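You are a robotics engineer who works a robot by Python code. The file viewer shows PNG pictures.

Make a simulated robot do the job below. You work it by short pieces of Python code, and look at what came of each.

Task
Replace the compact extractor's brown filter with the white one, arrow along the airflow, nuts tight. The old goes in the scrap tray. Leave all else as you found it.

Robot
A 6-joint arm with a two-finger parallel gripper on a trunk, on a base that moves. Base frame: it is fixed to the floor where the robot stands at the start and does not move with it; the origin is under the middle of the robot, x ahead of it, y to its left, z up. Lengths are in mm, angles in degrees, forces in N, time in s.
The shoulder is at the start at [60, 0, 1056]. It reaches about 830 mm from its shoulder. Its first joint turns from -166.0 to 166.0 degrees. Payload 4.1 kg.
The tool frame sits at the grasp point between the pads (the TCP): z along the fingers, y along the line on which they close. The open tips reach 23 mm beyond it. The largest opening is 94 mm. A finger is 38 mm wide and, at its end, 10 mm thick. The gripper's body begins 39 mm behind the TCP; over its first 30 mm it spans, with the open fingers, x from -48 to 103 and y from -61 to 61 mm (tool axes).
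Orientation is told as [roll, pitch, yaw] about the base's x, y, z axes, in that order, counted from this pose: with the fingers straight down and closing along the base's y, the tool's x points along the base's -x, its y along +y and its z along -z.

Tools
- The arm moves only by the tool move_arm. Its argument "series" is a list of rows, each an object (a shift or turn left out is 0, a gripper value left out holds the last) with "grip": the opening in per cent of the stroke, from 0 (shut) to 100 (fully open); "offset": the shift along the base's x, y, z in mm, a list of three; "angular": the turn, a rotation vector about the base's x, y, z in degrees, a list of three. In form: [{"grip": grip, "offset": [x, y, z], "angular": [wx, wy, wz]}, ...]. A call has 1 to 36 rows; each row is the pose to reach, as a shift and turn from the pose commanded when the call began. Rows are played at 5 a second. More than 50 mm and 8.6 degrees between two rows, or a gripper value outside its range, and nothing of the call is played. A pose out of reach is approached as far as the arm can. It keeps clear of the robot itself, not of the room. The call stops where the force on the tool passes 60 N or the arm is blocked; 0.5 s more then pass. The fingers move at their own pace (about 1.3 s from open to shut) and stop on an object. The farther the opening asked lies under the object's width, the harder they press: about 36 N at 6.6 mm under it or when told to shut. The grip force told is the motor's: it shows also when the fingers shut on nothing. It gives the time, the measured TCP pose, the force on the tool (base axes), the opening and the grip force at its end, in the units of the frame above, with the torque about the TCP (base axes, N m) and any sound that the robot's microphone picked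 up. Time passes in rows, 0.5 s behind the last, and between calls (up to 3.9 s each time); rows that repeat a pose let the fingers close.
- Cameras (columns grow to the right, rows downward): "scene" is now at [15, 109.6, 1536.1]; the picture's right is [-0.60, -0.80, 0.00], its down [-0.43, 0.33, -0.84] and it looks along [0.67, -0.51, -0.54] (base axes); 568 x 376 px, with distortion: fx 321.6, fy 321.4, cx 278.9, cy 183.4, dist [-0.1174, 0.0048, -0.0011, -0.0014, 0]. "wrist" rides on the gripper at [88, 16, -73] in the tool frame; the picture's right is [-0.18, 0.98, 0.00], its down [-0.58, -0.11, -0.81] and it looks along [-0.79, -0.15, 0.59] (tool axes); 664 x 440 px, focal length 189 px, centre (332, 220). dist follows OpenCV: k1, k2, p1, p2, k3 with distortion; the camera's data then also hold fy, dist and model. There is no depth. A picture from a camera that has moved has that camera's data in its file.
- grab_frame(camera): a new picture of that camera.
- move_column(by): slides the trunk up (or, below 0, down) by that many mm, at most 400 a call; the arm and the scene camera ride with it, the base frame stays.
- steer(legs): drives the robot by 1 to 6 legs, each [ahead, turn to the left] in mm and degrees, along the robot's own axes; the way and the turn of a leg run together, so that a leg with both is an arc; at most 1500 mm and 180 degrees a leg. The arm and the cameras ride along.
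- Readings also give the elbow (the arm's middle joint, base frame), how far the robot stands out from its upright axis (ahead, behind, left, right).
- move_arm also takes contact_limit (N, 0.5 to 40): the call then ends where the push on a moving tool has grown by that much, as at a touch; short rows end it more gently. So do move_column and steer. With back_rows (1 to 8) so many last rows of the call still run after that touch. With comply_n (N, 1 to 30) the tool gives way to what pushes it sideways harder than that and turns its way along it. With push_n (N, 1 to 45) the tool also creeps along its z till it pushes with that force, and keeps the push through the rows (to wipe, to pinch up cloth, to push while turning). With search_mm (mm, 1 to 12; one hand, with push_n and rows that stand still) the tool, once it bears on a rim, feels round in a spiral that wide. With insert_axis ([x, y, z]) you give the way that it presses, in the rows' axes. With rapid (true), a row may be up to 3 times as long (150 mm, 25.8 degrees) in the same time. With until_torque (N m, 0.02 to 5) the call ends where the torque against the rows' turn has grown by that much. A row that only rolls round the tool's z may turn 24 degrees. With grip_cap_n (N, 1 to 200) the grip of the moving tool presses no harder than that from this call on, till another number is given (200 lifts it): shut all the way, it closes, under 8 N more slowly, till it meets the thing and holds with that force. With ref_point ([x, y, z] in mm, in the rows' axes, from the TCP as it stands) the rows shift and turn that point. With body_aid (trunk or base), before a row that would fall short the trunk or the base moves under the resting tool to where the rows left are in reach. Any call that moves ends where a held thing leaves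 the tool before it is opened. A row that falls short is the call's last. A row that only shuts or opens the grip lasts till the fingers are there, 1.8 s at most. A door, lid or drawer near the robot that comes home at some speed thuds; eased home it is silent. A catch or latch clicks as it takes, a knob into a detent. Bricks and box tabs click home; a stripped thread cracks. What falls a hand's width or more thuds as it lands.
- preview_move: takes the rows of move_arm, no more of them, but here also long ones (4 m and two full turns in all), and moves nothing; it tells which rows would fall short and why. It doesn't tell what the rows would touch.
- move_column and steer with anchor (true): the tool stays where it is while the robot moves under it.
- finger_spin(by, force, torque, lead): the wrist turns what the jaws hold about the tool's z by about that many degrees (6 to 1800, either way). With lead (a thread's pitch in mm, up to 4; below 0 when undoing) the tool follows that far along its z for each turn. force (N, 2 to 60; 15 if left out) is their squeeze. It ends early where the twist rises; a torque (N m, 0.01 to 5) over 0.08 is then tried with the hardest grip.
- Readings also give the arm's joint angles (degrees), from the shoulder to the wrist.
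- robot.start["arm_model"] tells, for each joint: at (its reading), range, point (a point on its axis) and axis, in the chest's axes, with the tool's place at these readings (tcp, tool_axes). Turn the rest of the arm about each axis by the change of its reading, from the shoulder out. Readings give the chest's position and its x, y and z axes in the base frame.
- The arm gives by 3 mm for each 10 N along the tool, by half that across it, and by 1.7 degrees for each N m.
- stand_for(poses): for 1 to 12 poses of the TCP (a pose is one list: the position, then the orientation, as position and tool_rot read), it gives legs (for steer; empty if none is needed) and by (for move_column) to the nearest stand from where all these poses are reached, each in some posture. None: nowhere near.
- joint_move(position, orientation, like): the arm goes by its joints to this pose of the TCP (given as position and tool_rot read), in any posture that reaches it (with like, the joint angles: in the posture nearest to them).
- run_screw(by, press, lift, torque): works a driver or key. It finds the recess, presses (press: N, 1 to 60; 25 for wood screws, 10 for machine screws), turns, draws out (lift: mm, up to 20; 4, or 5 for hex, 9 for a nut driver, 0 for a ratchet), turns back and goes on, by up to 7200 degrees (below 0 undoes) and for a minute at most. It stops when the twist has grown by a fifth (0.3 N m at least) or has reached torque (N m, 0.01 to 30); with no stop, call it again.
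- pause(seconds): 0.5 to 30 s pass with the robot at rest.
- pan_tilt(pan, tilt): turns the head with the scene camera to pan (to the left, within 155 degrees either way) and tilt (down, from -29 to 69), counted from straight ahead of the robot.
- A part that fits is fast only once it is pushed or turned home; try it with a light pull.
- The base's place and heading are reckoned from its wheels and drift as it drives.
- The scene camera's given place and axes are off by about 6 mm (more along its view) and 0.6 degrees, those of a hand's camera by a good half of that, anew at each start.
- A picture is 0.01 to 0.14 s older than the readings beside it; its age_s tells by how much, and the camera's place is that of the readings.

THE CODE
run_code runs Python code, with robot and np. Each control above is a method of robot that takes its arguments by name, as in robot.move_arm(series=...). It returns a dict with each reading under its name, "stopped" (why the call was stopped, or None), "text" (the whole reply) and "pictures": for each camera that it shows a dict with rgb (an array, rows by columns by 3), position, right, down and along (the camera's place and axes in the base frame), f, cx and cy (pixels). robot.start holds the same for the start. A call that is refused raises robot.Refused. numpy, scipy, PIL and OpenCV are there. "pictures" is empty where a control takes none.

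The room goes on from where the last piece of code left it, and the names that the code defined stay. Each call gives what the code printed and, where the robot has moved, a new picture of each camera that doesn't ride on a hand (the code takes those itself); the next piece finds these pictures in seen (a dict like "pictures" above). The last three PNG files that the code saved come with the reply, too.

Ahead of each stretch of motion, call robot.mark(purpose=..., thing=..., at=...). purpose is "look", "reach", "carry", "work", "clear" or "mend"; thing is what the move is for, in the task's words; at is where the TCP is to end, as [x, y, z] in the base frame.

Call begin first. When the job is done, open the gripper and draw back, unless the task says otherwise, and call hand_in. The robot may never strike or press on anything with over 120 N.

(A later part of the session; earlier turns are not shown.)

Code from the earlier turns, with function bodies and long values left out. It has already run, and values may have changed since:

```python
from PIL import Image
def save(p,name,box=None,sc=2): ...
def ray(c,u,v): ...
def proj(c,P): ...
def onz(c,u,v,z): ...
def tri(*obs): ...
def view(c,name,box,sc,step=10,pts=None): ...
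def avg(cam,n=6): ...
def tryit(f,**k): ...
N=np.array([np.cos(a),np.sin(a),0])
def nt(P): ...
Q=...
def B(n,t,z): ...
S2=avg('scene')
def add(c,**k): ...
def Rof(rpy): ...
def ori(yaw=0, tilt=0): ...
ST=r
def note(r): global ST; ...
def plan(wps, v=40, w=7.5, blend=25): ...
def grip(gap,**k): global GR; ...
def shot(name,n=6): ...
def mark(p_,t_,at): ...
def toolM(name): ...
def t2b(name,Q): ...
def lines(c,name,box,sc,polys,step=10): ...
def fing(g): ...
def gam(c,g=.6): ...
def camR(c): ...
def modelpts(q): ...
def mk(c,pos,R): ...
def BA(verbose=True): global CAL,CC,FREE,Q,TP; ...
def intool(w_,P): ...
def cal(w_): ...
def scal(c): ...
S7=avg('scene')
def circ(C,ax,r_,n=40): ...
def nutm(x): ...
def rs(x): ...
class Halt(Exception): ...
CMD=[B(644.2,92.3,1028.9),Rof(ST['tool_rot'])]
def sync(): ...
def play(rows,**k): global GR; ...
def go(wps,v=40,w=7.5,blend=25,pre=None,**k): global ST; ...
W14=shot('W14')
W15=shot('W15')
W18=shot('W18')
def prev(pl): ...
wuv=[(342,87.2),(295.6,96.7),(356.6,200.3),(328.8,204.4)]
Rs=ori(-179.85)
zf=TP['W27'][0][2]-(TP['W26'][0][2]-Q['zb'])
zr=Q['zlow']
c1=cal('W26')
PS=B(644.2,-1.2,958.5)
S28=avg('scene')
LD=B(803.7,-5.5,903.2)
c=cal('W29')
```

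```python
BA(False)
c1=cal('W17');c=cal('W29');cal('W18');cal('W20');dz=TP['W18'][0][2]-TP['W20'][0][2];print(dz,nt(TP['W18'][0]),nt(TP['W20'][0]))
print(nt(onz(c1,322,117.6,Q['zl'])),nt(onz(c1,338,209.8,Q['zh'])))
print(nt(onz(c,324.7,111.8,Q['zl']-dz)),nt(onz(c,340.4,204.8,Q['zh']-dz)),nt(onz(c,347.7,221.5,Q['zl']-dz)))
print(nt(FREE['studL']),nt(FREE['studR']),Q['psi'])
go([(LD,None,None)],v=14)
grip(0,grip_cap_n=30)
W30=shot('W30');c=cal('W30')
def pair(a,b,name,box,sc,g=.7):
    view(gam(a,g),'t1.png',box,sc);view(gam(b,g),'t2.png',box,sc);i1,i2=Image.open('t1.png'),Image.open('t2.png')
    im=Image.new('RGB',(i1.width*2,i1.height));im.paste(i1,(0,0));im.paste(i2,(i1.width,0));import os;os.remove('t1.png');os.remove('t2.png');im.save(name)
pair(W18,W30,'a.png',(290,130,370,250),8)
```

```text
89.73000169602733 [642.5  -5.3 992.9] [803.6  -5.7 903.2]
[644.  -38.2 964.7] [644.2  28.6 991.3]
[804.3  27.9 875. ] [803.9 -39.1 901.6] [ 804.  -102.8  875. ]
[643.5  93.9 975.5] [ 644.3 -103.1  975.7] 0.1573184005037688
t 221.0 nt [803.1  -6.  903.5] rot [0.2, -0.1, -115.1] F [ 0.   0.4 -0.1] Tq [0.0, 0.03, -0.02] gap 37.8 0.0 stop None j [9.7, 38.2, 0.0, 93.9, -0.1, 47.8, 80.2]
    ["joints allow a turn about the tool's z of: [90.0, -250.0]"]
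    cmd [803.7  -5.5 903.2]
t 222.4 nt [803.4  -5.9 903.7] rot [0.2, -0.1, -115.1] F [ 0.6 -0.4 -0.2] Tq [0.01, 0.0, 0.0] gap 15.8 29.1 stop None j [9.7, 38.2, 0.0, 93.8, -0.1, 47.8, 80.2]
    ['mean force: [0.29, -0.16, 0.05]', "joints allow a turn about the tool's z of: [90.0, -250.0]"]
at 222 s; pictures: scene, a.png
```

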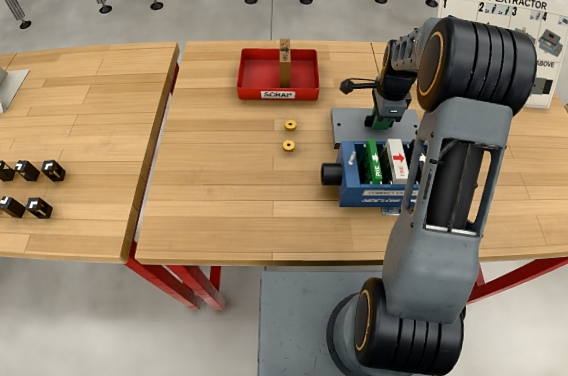

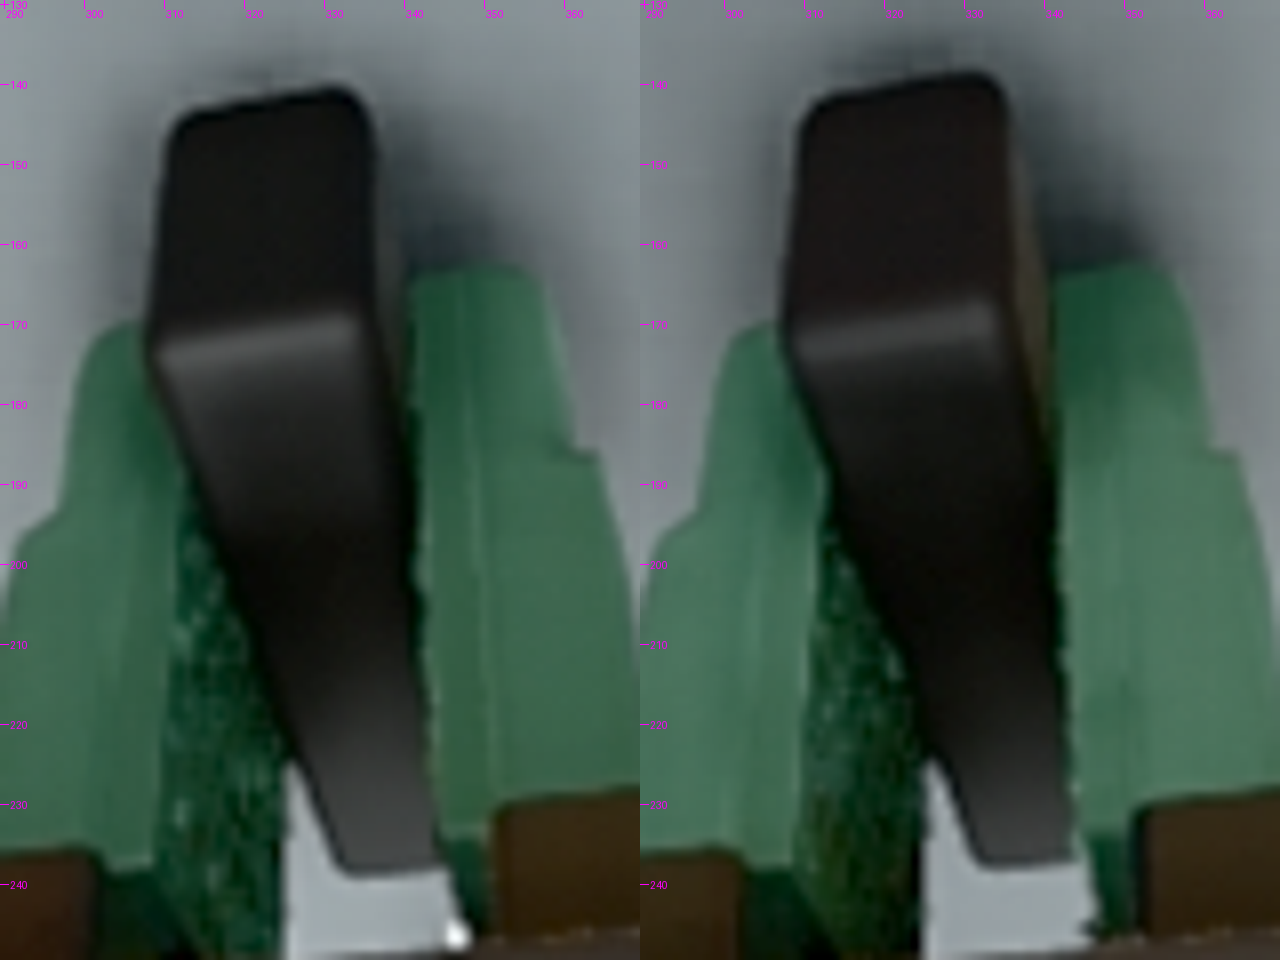

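```python
PLID=B(643.9,-5.1,993.3);Rl=ori(-89.8)
mark('carry','lid',PLID)
go([(LD+[0,0,110],None,None),(B(790,-5.3,1068),None,None),(PLID+[0,0,75],Rl,None),(PLID+[0,0,44],None,None)],v=28,blend=18,pre=[3,10])
W31=shot('W31');c=cal('W31');print(nt(TP['W31'][0]));save(gam(c,.8),'a.png')
S31=avg('scene')
dz=TP['W31'][0][2]-993.3
view(gam(scal(S31),.8),'b.png',(325,100,485,215),8,10,np.array([FREE[k]+[0,0,dz] for k in('lidFL','lidFR','lidBL','lidBR')]+[np.r_[FREE[k][:2],Q['zl']+dz] for k in('studL','studR')]))
```

```text
t 226.0 nt [ 642.5   -6.6 1036.7] rot [0.2, -0.1, -115.1] F [ 0.8 -0.2 -4.3] Tq [0.01, 0.0, -0.02] gap 15.7 29.2 stop None j [14.4, 0.2, 0.0, 122.8, -0.1, 56.8, 75.6]
    ["joints allow a turn about the tool's z of: [90.0, -240.0]"]
    cmd [ 643.9   -5.1 1037.3]
[ 642.8   -5.2 1036.3]
at 226 s; pictures: scene, a.png, b.png
```

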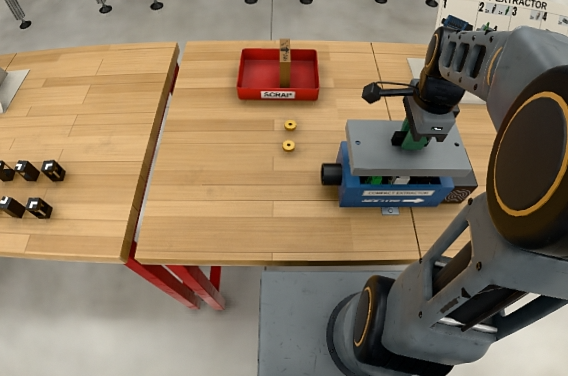

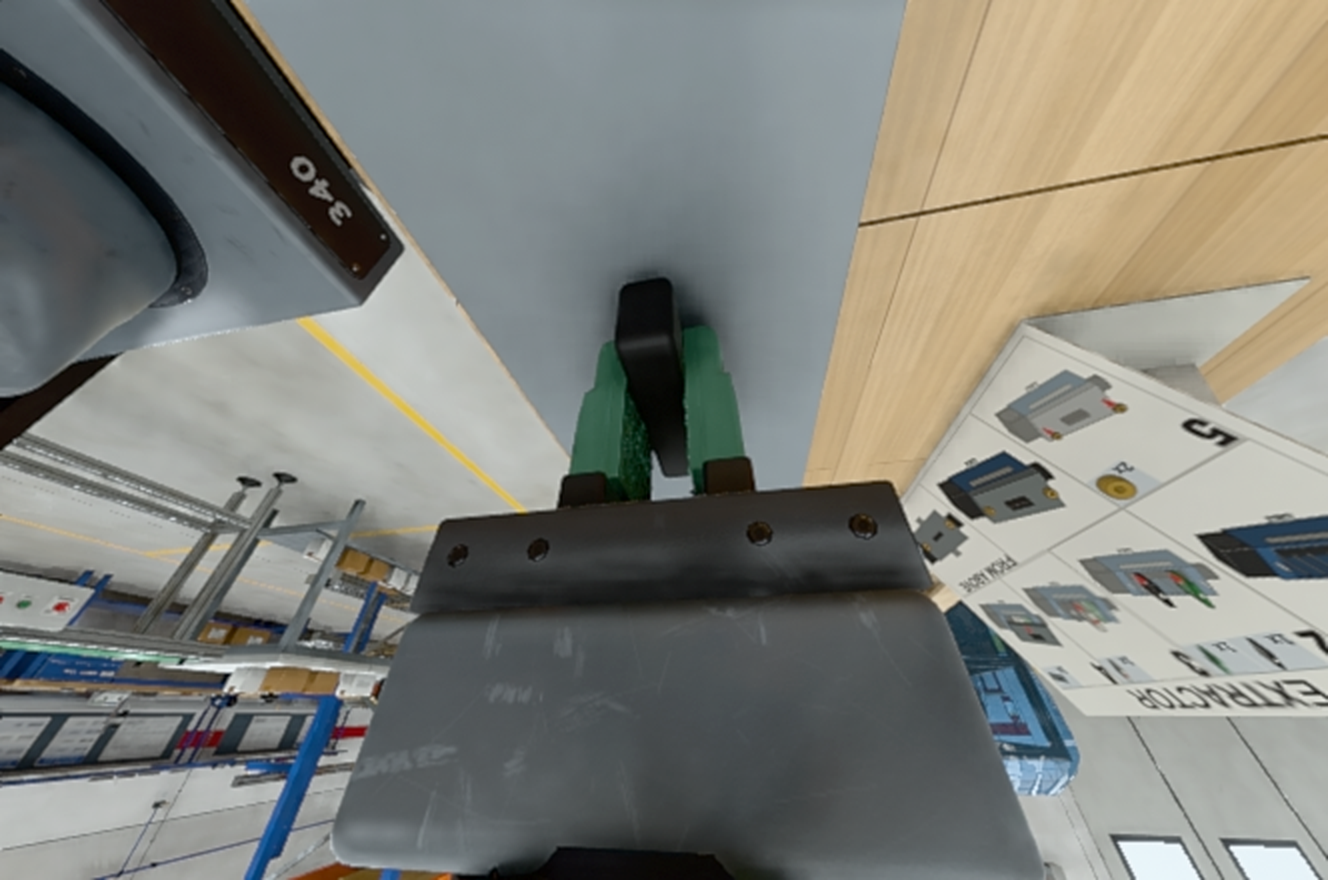

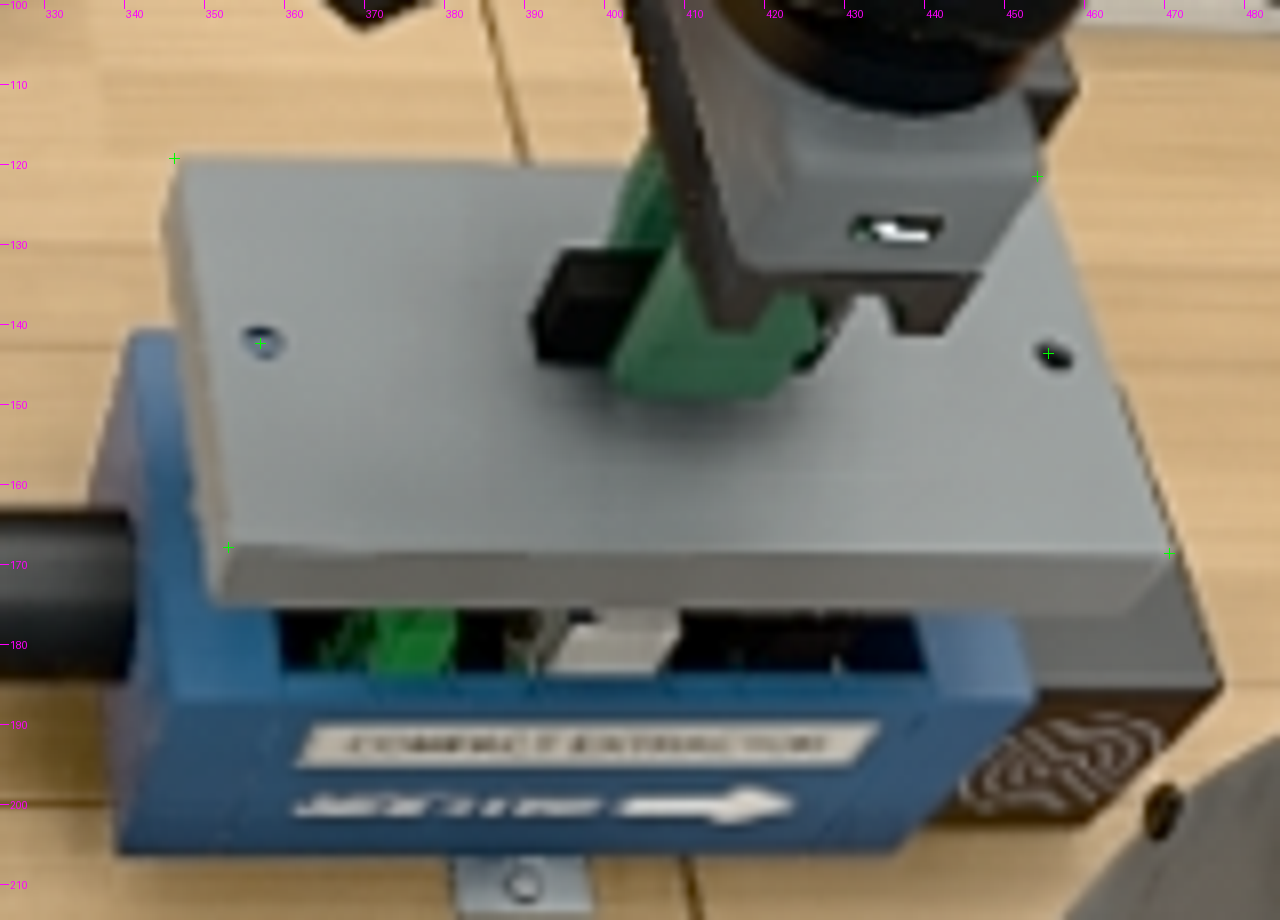

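```python
PLID=B(644.1,-4.3,993.3);Rl=ori(-89.7)
r=go([(PLID+[0,0,34],Rl,None),(PLID+[0,0,-5],None,None)],v=3.5,blend=3,contact_limit=6)
W32=shot('W32');c=cal('W32');print(nt(TP['W32'][0]))
S32=avg('scene')
dz=TP['W32'][0][2]-993.3
view(gam(scal(S32),.8),'b.png',(325,100,485,215),8,10,np.array([FREE[k]+[0,0,dz] for k in('lidFL','lidFR','lidBL','lidBR')]))
```

```text
t 229.7 nt [642.6  -5.3 994.2] rot [0.2, -0.2, -114.4] F [-1.1  0.8 -1.1] Tq [-0.27, 0.41, -0.09] gap 15.8 29.4 stop stopped in row 16: the force on the tool changed by as much as was asked; the commanded pose now lies on the row's line, as far along as the tool got j [14.0, 4.7, 0.0, 126.3, -0.1, 48.8, 75.4]
    ["joints allow a turn about the tool's z of: [90.0, -240.0]", "stopped in row 16: the force on the tool changed by as much as was asked; the commanded pose now lies on the row's line, as far along as the tool got"]
    cmd [643.5  -4.3 993.8]
[643.5  -4.3 993.8]
at 230 s; pictures: scene, b.png
```

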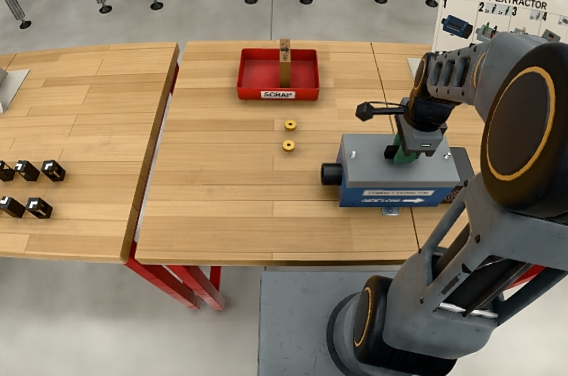

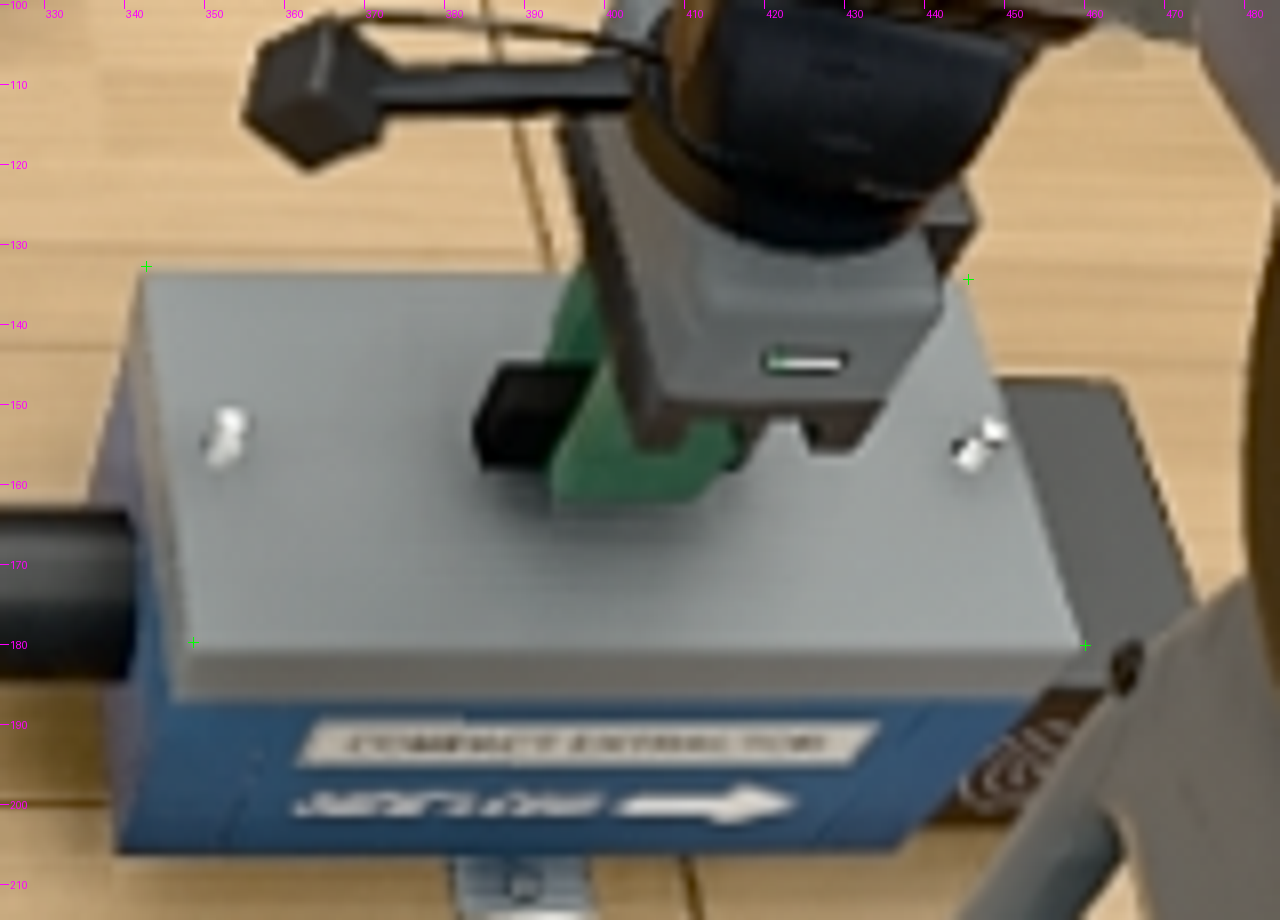

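```python
CMD[0]=B(644.1,-4.3,993.6);CMD[1]=Rl
mark('clear','lid',CMD[0]+[0,0,45])
grip(36)
NL=B(744.5,219.5,874.4)
mark('reach','left nut',NL)
go([(CMD[0]+[0,0,50],None,None),(B(735,200,1030),ori(-52),42),(NL+[0,0,70],ori(-45),None),(NL+[0,0,24],None,None)],v=32,pre=[5])
W33=shot('W33');c=cal('W33');print(nt(TP['W33'][0]));view(gam(c,.8),'a.png',(260,120,440,250),7,10,np.array([B(744.5,219.5,865.2)]))
S33=avg('scene');pair(S7,S33,'b.png',(325,120,475,215),5)
```

```text
t 230.8 nt [642.7  -5.3 994.2] rot [0.2, -0.2, -114.4] F [-0.5  0.4 -1. ] Tq [0.01, 0.02, 0.0] gap 35.8 0.2 stop None j [14.0, 4.8, 0.0, 126.2, -0.1, 48.8, 75.4]
    ['mean force: [-0.15, -0.16, -0.57]', "joints allow a turn about the tool's z of: [90.0, -240.0]"]
t 234.4 nt [742.9 219.  899. ] rot [0.1, 0.3, -70.0] F [-0.1 -0.7  0.1] Tq [0.0, 0.0, -0.01] gap 41.7 0.1 stop None j [-18.0, 32.7, 0.0, 105.0, 0.3, 42.3, 62.6]
    ["joints allow a turn about the tool's z of: [110.0, -230.0]"]
    cmd [744.5 219.5 898.4]
[742.8 219.6 897.3]
at 234 s; pictures: scene, a.png, b.png
```

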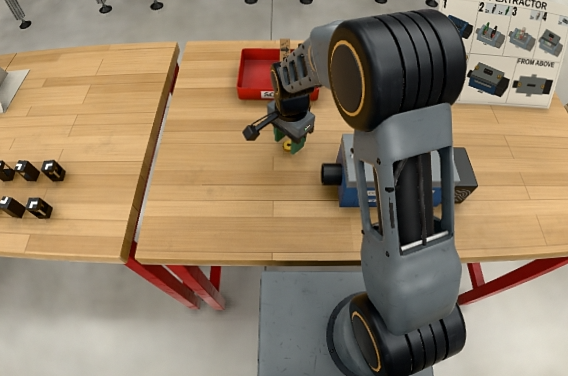

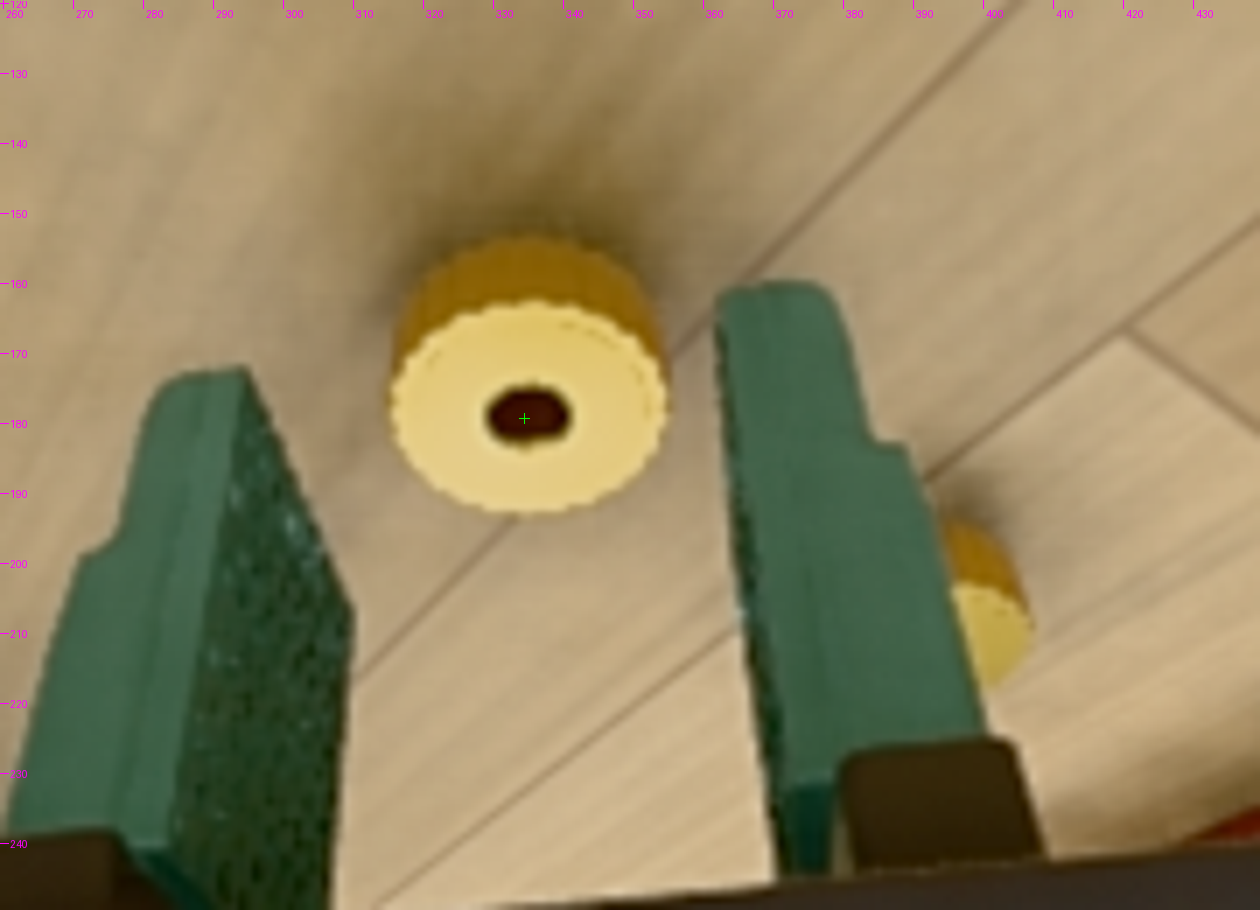

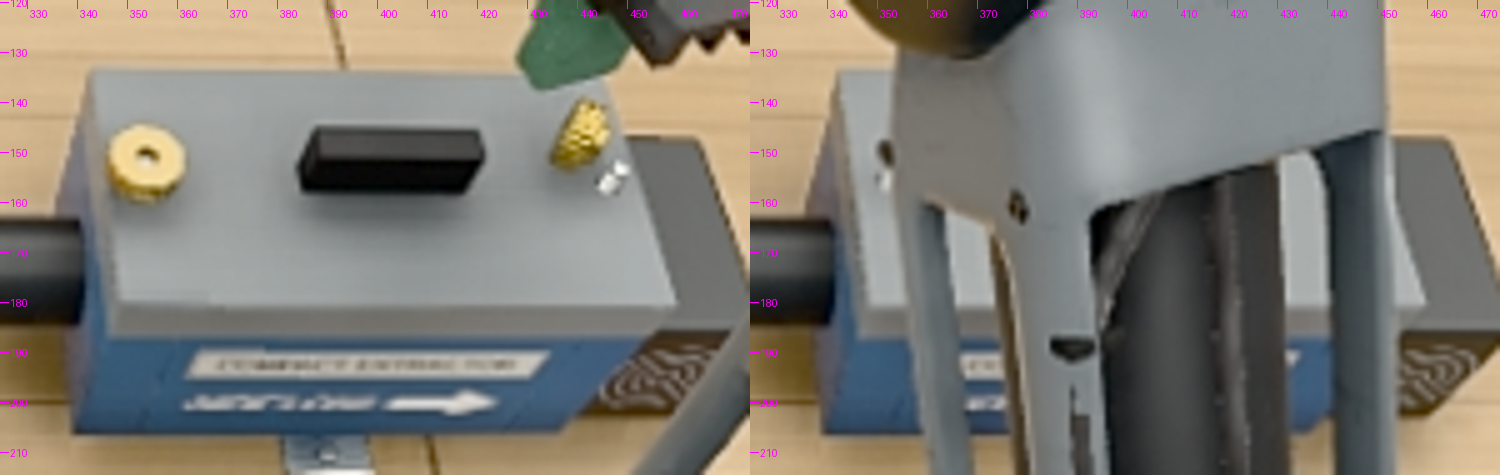

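```python
Pq=onz(c,335,179,865.2);print(nt(Pq));Pq[2]=875.3
go([(Pq+N*0.6,None,None)],v=10)
grip(0,grip_cap_n=10)
W34=shot('W34');cal('W34');print(nt(TP['W34'][0]))
SL=B(643.5,94.3,1002)
mark('carry','left nut',SL)
go([(Pq+[0,0,60],None,None),(B(730,200,1025),ori(-30),None),(SL+[0,0,30],ori(0),None),(SL+[0,0,14],None,None)],v=26,blend=16,pre=[1,4,10])
W35=shot('W35');c=cal('W35');print(nt(TP['W35'][0]));pair(W15,W35,'a.png',(295,140,370,225),9,.8)
```

```text
[744.7 219.9 865.2]
t 235.8 nt [743.6 219.2 875.3] rot [0.1, 0.3, -70.0] F [ 0.7  0.2 -0.3] Tq [0.0, 0.03, 0.02] gap 41.7 0.2 stop None j [-18.1, 35.5, 0.0, 104.9, 0.3, 39.6, 62.6]
    ["joints allow a turn about the tool's z of: [110.0, -230.0]"]
    cmd [745.3 219.9 875.3]
t 237.3 nt [743.7 219.5 875.1] rot [0.1, 0.3, -70.0] F [-1.  -0.6  0.8] Tq [0.0, 0.02, 0.05] gap 29.1 7.8 stop None j [-18.1, 35.6, 0.0, 104.8, 0.3, 39.6, 62.7]
    ['mean force: [-0.16, -0.15, -0.02]', "joints allow a turn about the tool's z of: [110.0, -230.0]"]
[744.1 219.7 874.9]
t 241.2 nt [ 643.1   94.1 1015.1] rot [-0.1, -0.2, -25.0] F [ 0.  -0.1 -0.9] Tq [0.0, 0.04, -0.03] gap 29.1 7.6 stop None j [-2.8, 0.6, 0.0, 126.7, -0.2, 52.6, 2.9]
    ["joints allow a turn about the tool's z of: [170.0, -170.0]"]
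    cmd [ 643.5   94.3 1016. ]
[ 642.2   94.6 1015.2]
at 241 s; pictures: scene, a.png
```

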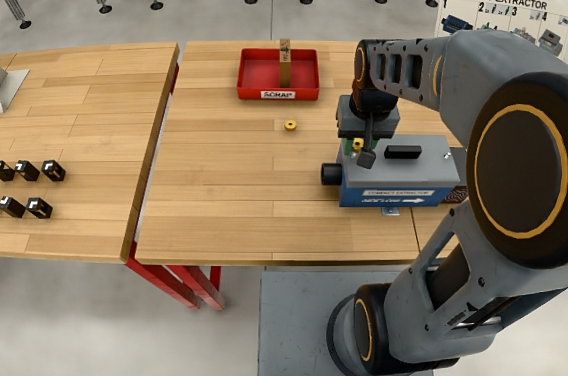

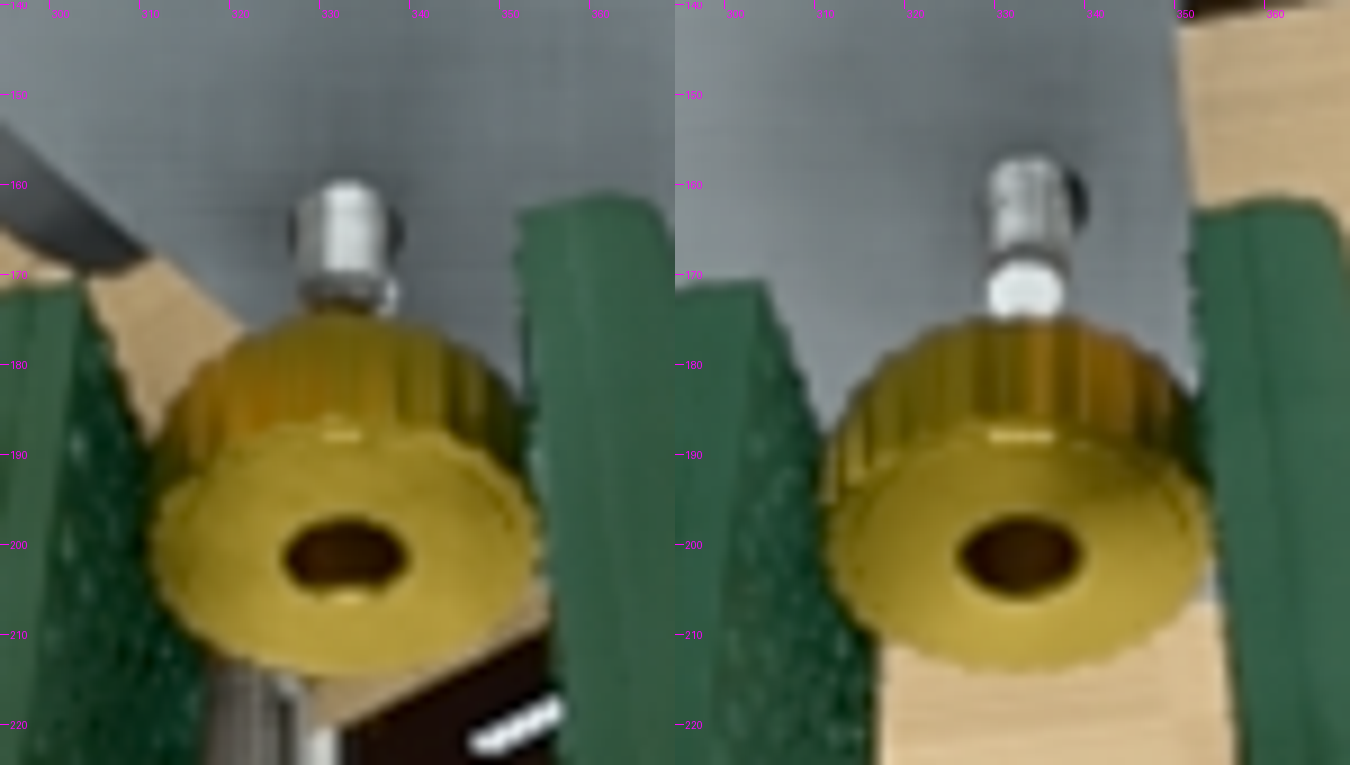

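```python
c=CC['W35'];zt=TP['W35'][0][2]-(TP['W34'][0][2]-865.2)
print(nt(onz(c,333,201.4,zt)),nt(onz(c,333.5,172.2,975.8)))
```

```text
[ 642.7   94.6 1005.4] [643.   95.1 975.8]
at 241 s; pictures: none, as the robot has not moved
```

```python
SL=B(643.7,94.7,994)
r=go([(SL+[0,0,14],None,None),(SL,None,None)],v=2.2,blend=2,contact_limit=2.5)
W36=shot('W36');c=cal('W36');print(nt(TP['W36'][0]));pair(W14,W36,'a.png',(295,140,370,225),9,.8)
```

```text
t 243.9 nt [644.1  94.9 996.5] rot [-0.1, -0.2, -25.0] F [ 0.2 -0.7 -0.1] Tq [-0.03, -0.04, -0.01] gap 28.9 8.1 stop stopped in row 11: the force on the tool changed by as much as was asked; the commanded pose now lies on the row's line, as far along as the tool got j [-2.9, 2.6, 0.0, 128.1, -0.2, 49.1, 3.1]
    ["joints allow a turn about the tool's z of: [170.0, -170.0]", "stopped in row 11: the force on the tool changed by as much as was asked; the commanded pose now lies on the row's line, as far along as the tool got"]
    cmd [643.5  95.8 996.8]
[643.5  95.8 996.8]
at 244 s; pictures: scene, a.png
```

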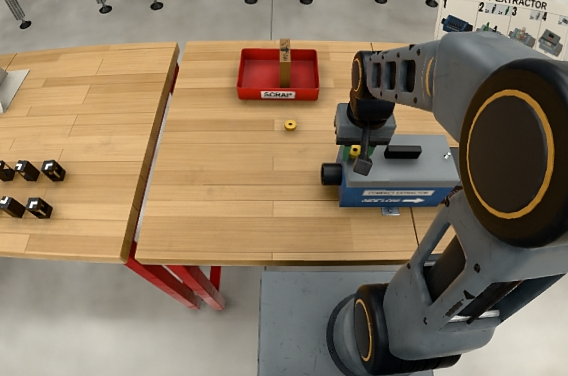

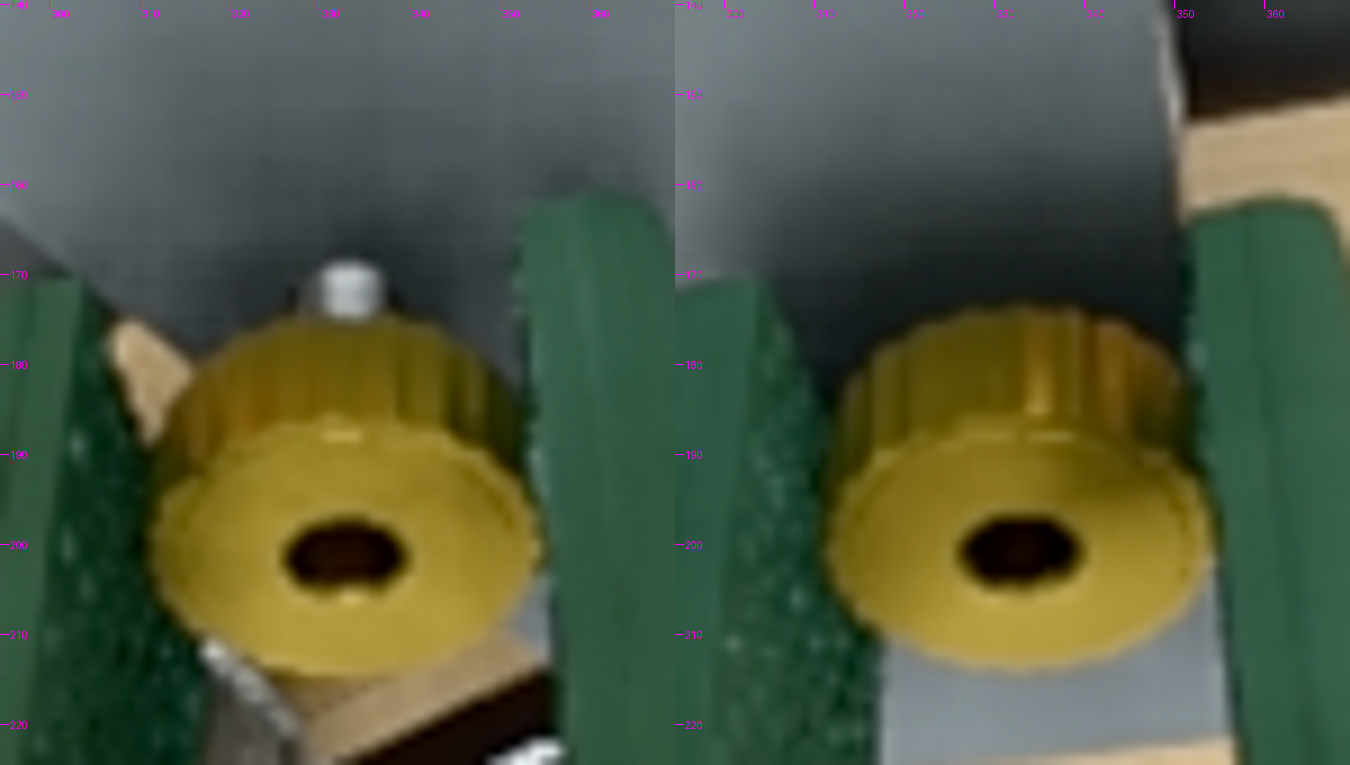

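```python
mark('work','left nut',B(643.7,94.7,991))
r=note(robot.finger_spin(by=1800,force=15,torque=0.6,lead=1.25));sync()
W37=shot('W37');c=cal('W37');print(nt(TP['W37'][0]))
view(gam(c,.8),'a.png',(270,135,400,240),8,pts=np.array([FREE['nutL']+[0,0,k] for k in (0,5)]))
S37=avg('scene');pair(S2,S37,'b.png',(325,120,395,195),9)
```

```text
t 310.2 nt [643.7  94.6 991.2] rot [0.1, 0.2, -50.3] F [-0.2  1.  -0.2] Tq [0.01, 0.01, 0.01] gap 45.0 0.0 stop the twist at the wrist rose to the torque asked for j [-2.7, 3.3, 0.0, 128.4, 0.3, 48.3, 27.7]
    ['mean force: [-0.06, -0.06, 0.13]', 'fingers rolled: 1465.0', 'strokes: 11', 'stopped: the twist at the wrist rose to the torque asked for']
[643.1  95.1 990.8]
at 310 s; pictures: scene, a.png, b.png
```

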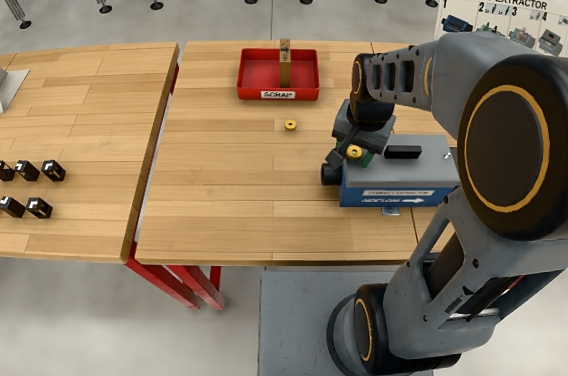

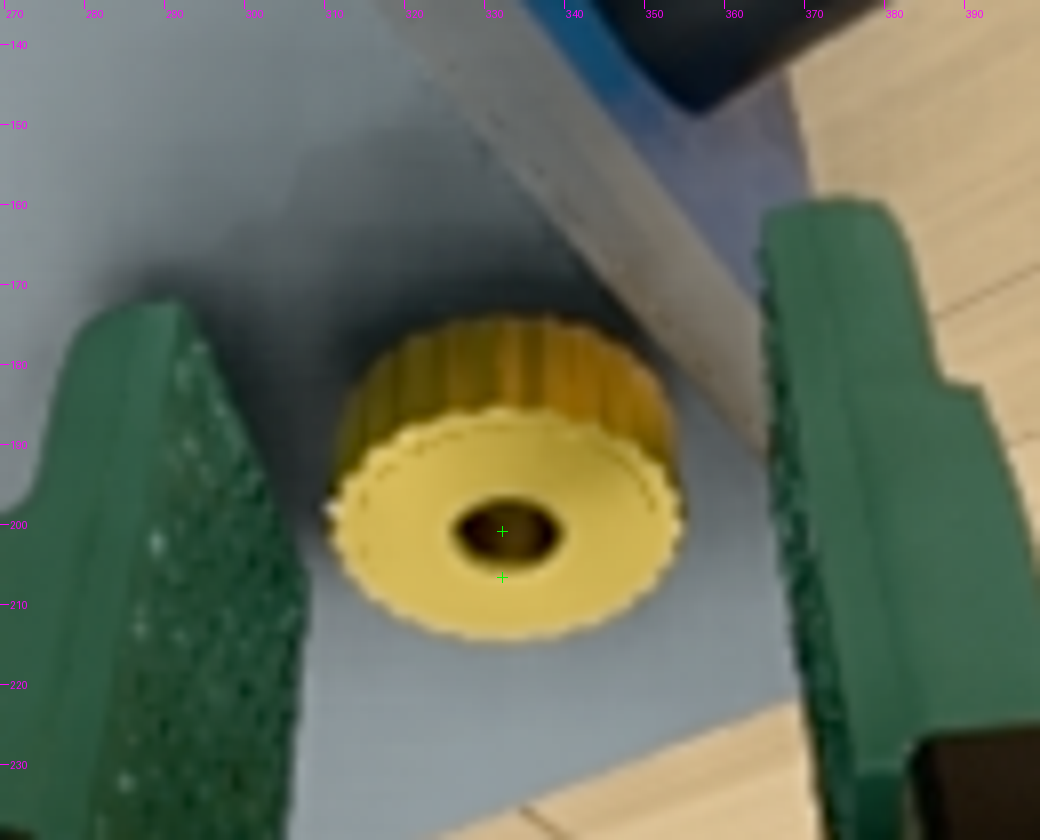

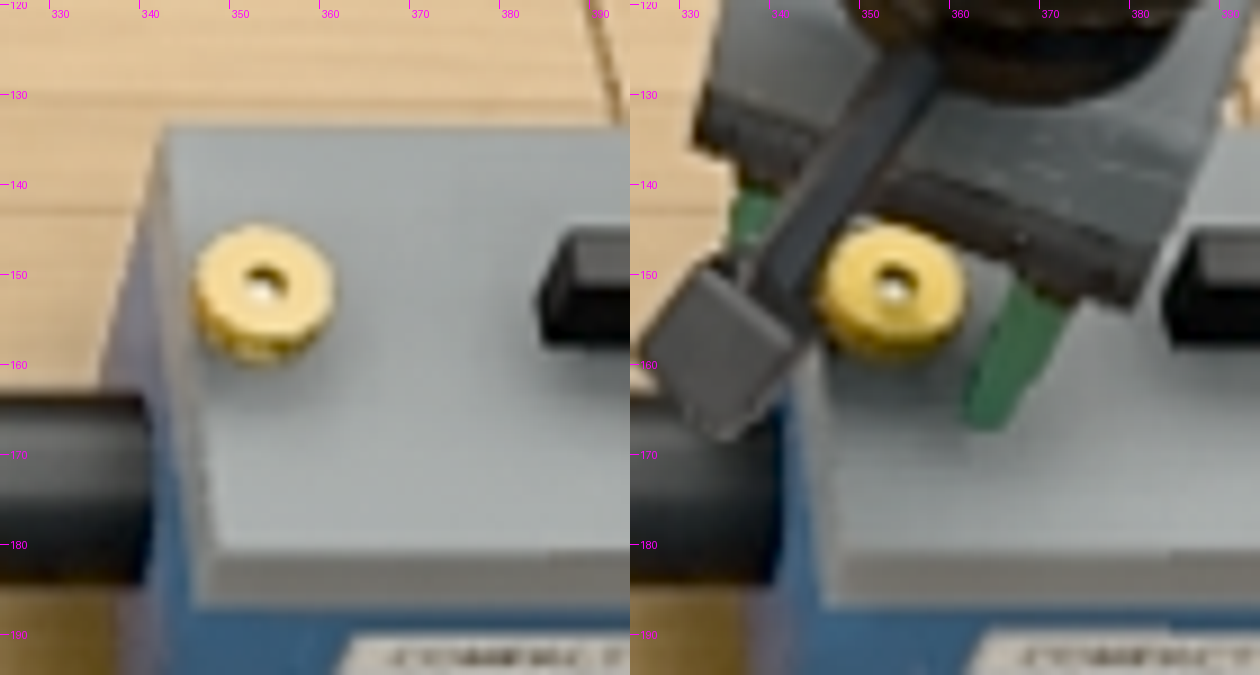

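```python
GR=45/94*100
c1=cal('W16');Pq=onz(c1,226.7,176.7,865.2);print(nt(Pq),nt(onz(CC['S2'],290.5,124.3,865.2)))
NR=Pq.copy();NR[2]=875.3
mark('reach','right nut',NR)
go([(CMD[0]+[0,0,42],None,None),(B(790,200,1005),ori(-20),42),(NR+[0,0,65],ori(-20),None),(NR+[0,0,23],None,None)],v=30,blend=20,pre=[5])
W38=shot('W38');c=cal('W38');print(nt(TP['W38'][0]));view(gam(c,.8),'a.png',(260,120,440,250),7,10,np.array([Pq]))
```

```text
[808.6 215.3 865.2] [807.9 214.  865.2]
t 313.5 nt [806.9 215.3 898.9] rot [0.0, 0.0, -45.0] F [-0.1 -0.  -0.1] Tq [0.01, 0.03, 0.03] gap 42.1 0.0 stop None j [-15.5, 41.3, 0.0, 89.2, 0.0, 49.6, 35.4]
    ["joints allow a turn about the tool's z of: [130.0, -200.0]"]
    cmd [808.6 215.3 898.3]
[806.9 215.4 898.5]
at 313 s; pictures: scene, a.png
```

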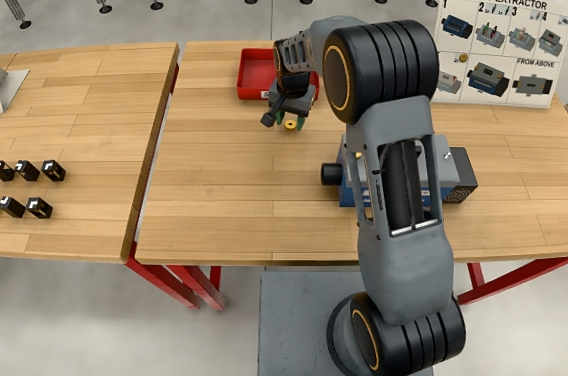

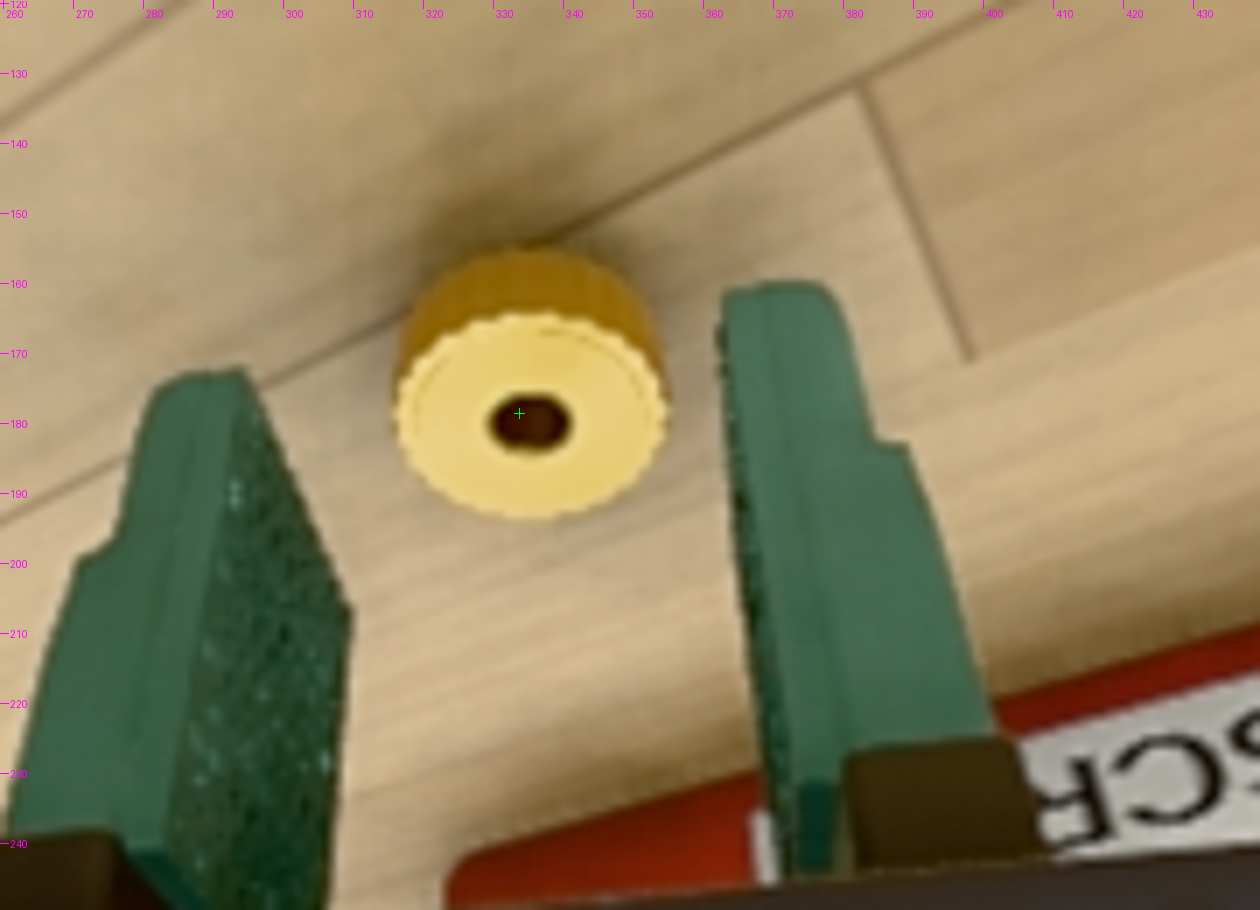

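```python
Pq=onz(c,335.3,179.9,865.2);print(nt(Pq));Pq[2]=875.3
go([(Pq+N*0.9,None,None)],v=10)
grip(0,grip_cap_n=10)
W39=shot('W39');cal('W39');print(nt(TP['W39'][0]))
assert 27<ST['finger_gap']<31
SR=B(644.3,-103.3,1002)
mark('carry','right nut',SR)
go([(Pq+[0,0,60],None,None),(B(780,150,1030),ori(-15),None),(SR+[0,0,36]+N*12,ori(-10),None),(SR+[0,0,14],None,None)],v=28,blend=18,pre=[1,4,10])
W40=shot('W40');c=cal('W40');print(nt(TP['W40'][0]));pair(W35,W40,'a.png',(295,140,370,225),9,.8)
```

```text
[810.3 215.7 865.2]
t 314.7 nt [811.  215.5 875.8] rot [0.0, 0.0, -45.0] F [-0.9 -0.6  0.4] Tq [0.04, -0.03, 0.0] gap 42.1 0.0 stop None j [-15.4, 44.2, 0.0, 88.4, 0.0, 47.4, 35.3]
    ["joints allow a turn about the tool's z of: [130.0, -200.0]"]
    cmd [811.2 215.7 875.3]
t 316.3 nt [811.  215.1 875.6] rot [0.0, 0.0, -45.0] F [-0.3 -0.1  0.1] Tq [-0.02, 0.0, 0.01] gap 29.4 7.8 stop None j [-15.4, 44.2, 0.0, 88.4, 0.0, 47.4, 35.3]
    ['mean force: [-0.01, -0.03, -0.14]', "joints allow a turn about the tool's z of: [130.0, -200.0]"]
[811.3 214.8 875.3]
t 321.1 nt [ 643.2 -104.8 1016.2] rot [0.1, 0.1, -35.1] F [-1.1 -0.7 -0.3] Tq [-0.01, 0.02, 0.01] gap 29.4 7.9 stop None j [29.0, 8.6, 0.0, 116.8, 0.1, 54.8, -19.0]
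    ["joints allow a turn about the tool's z of: [190.0, -150.0]"]
    cmd [ 644.3 -103.3 1016. ]
[ 643.4 -104.7 1016.5]
at 321 s; pictures: scene, a.png
```

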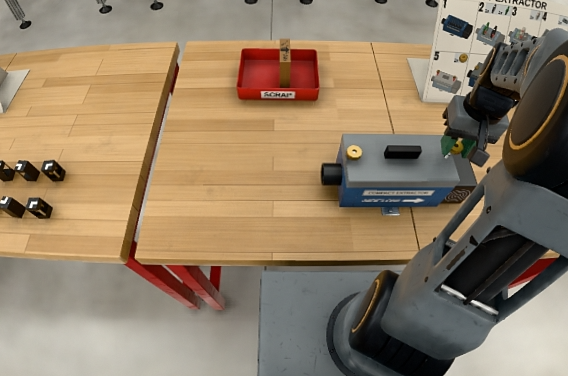

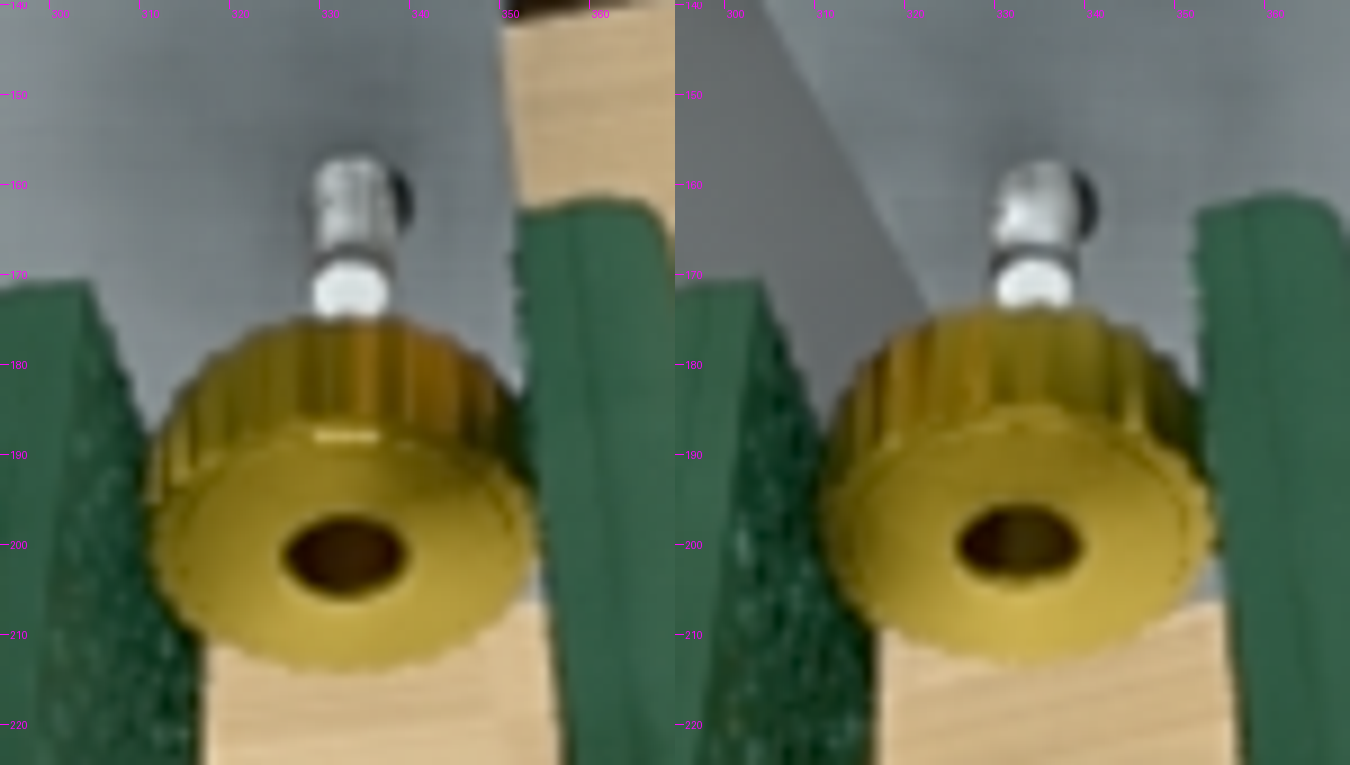

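```python
c=CC['W40'];zt=TP['W40'][0][2]-(TP['W39'][0][2]-865.2)
a_,b_=onz(c,332.9,200,zt),onz(c,334.5,171.9,975.8);print(nt(a_),nt(b_))
dd=(b_-a_)*[.8,.8,0];assert np.linalg.norm(dd)<2.5
SR=CMD[0]+dd;SR[2]=994
r=go([(SR+[0,0,14],None,None),(SR,None,None)],v=2.2,blend=2,contact_limit=2.5)
W41=shot('W41');c=cal('W41');print(nt(TP['W41'][0]));pair(W36,W41,'a.png',(295,140,370,225),9,.8)
```

```text
[ 642.9 -104.5 1006.4] [ 645.2 -103.8  975.8]
t 323.7 nt [ 645.  -104.4  998.6] rot [0.0, 0.2, -35.1] F [-1.8  0.1 -1.4] Tq [-0.05, -0.03, 0.0] gap 29.4 7.9 stop stopped in row 11: the force on the tool changed by as much as was asked; the commanded pose now lies on the row's line, as far along as the tool got j [28.7, 10.5, 0.0, 117.7, 0.0, 51.9, -18.6]
    ["joints allow a turn about the tool's z of: [190.0, -150.0]", "stopped in row 11: the force on the tool changed by as much as was asked; the commanded pose now lies on the row's line, as far along as the tool got"]
    cmd [ 645.  -103.6  998.7]
[ 645.  -103.6  998.7]
at 324 s; pictures: scene, a.png
```

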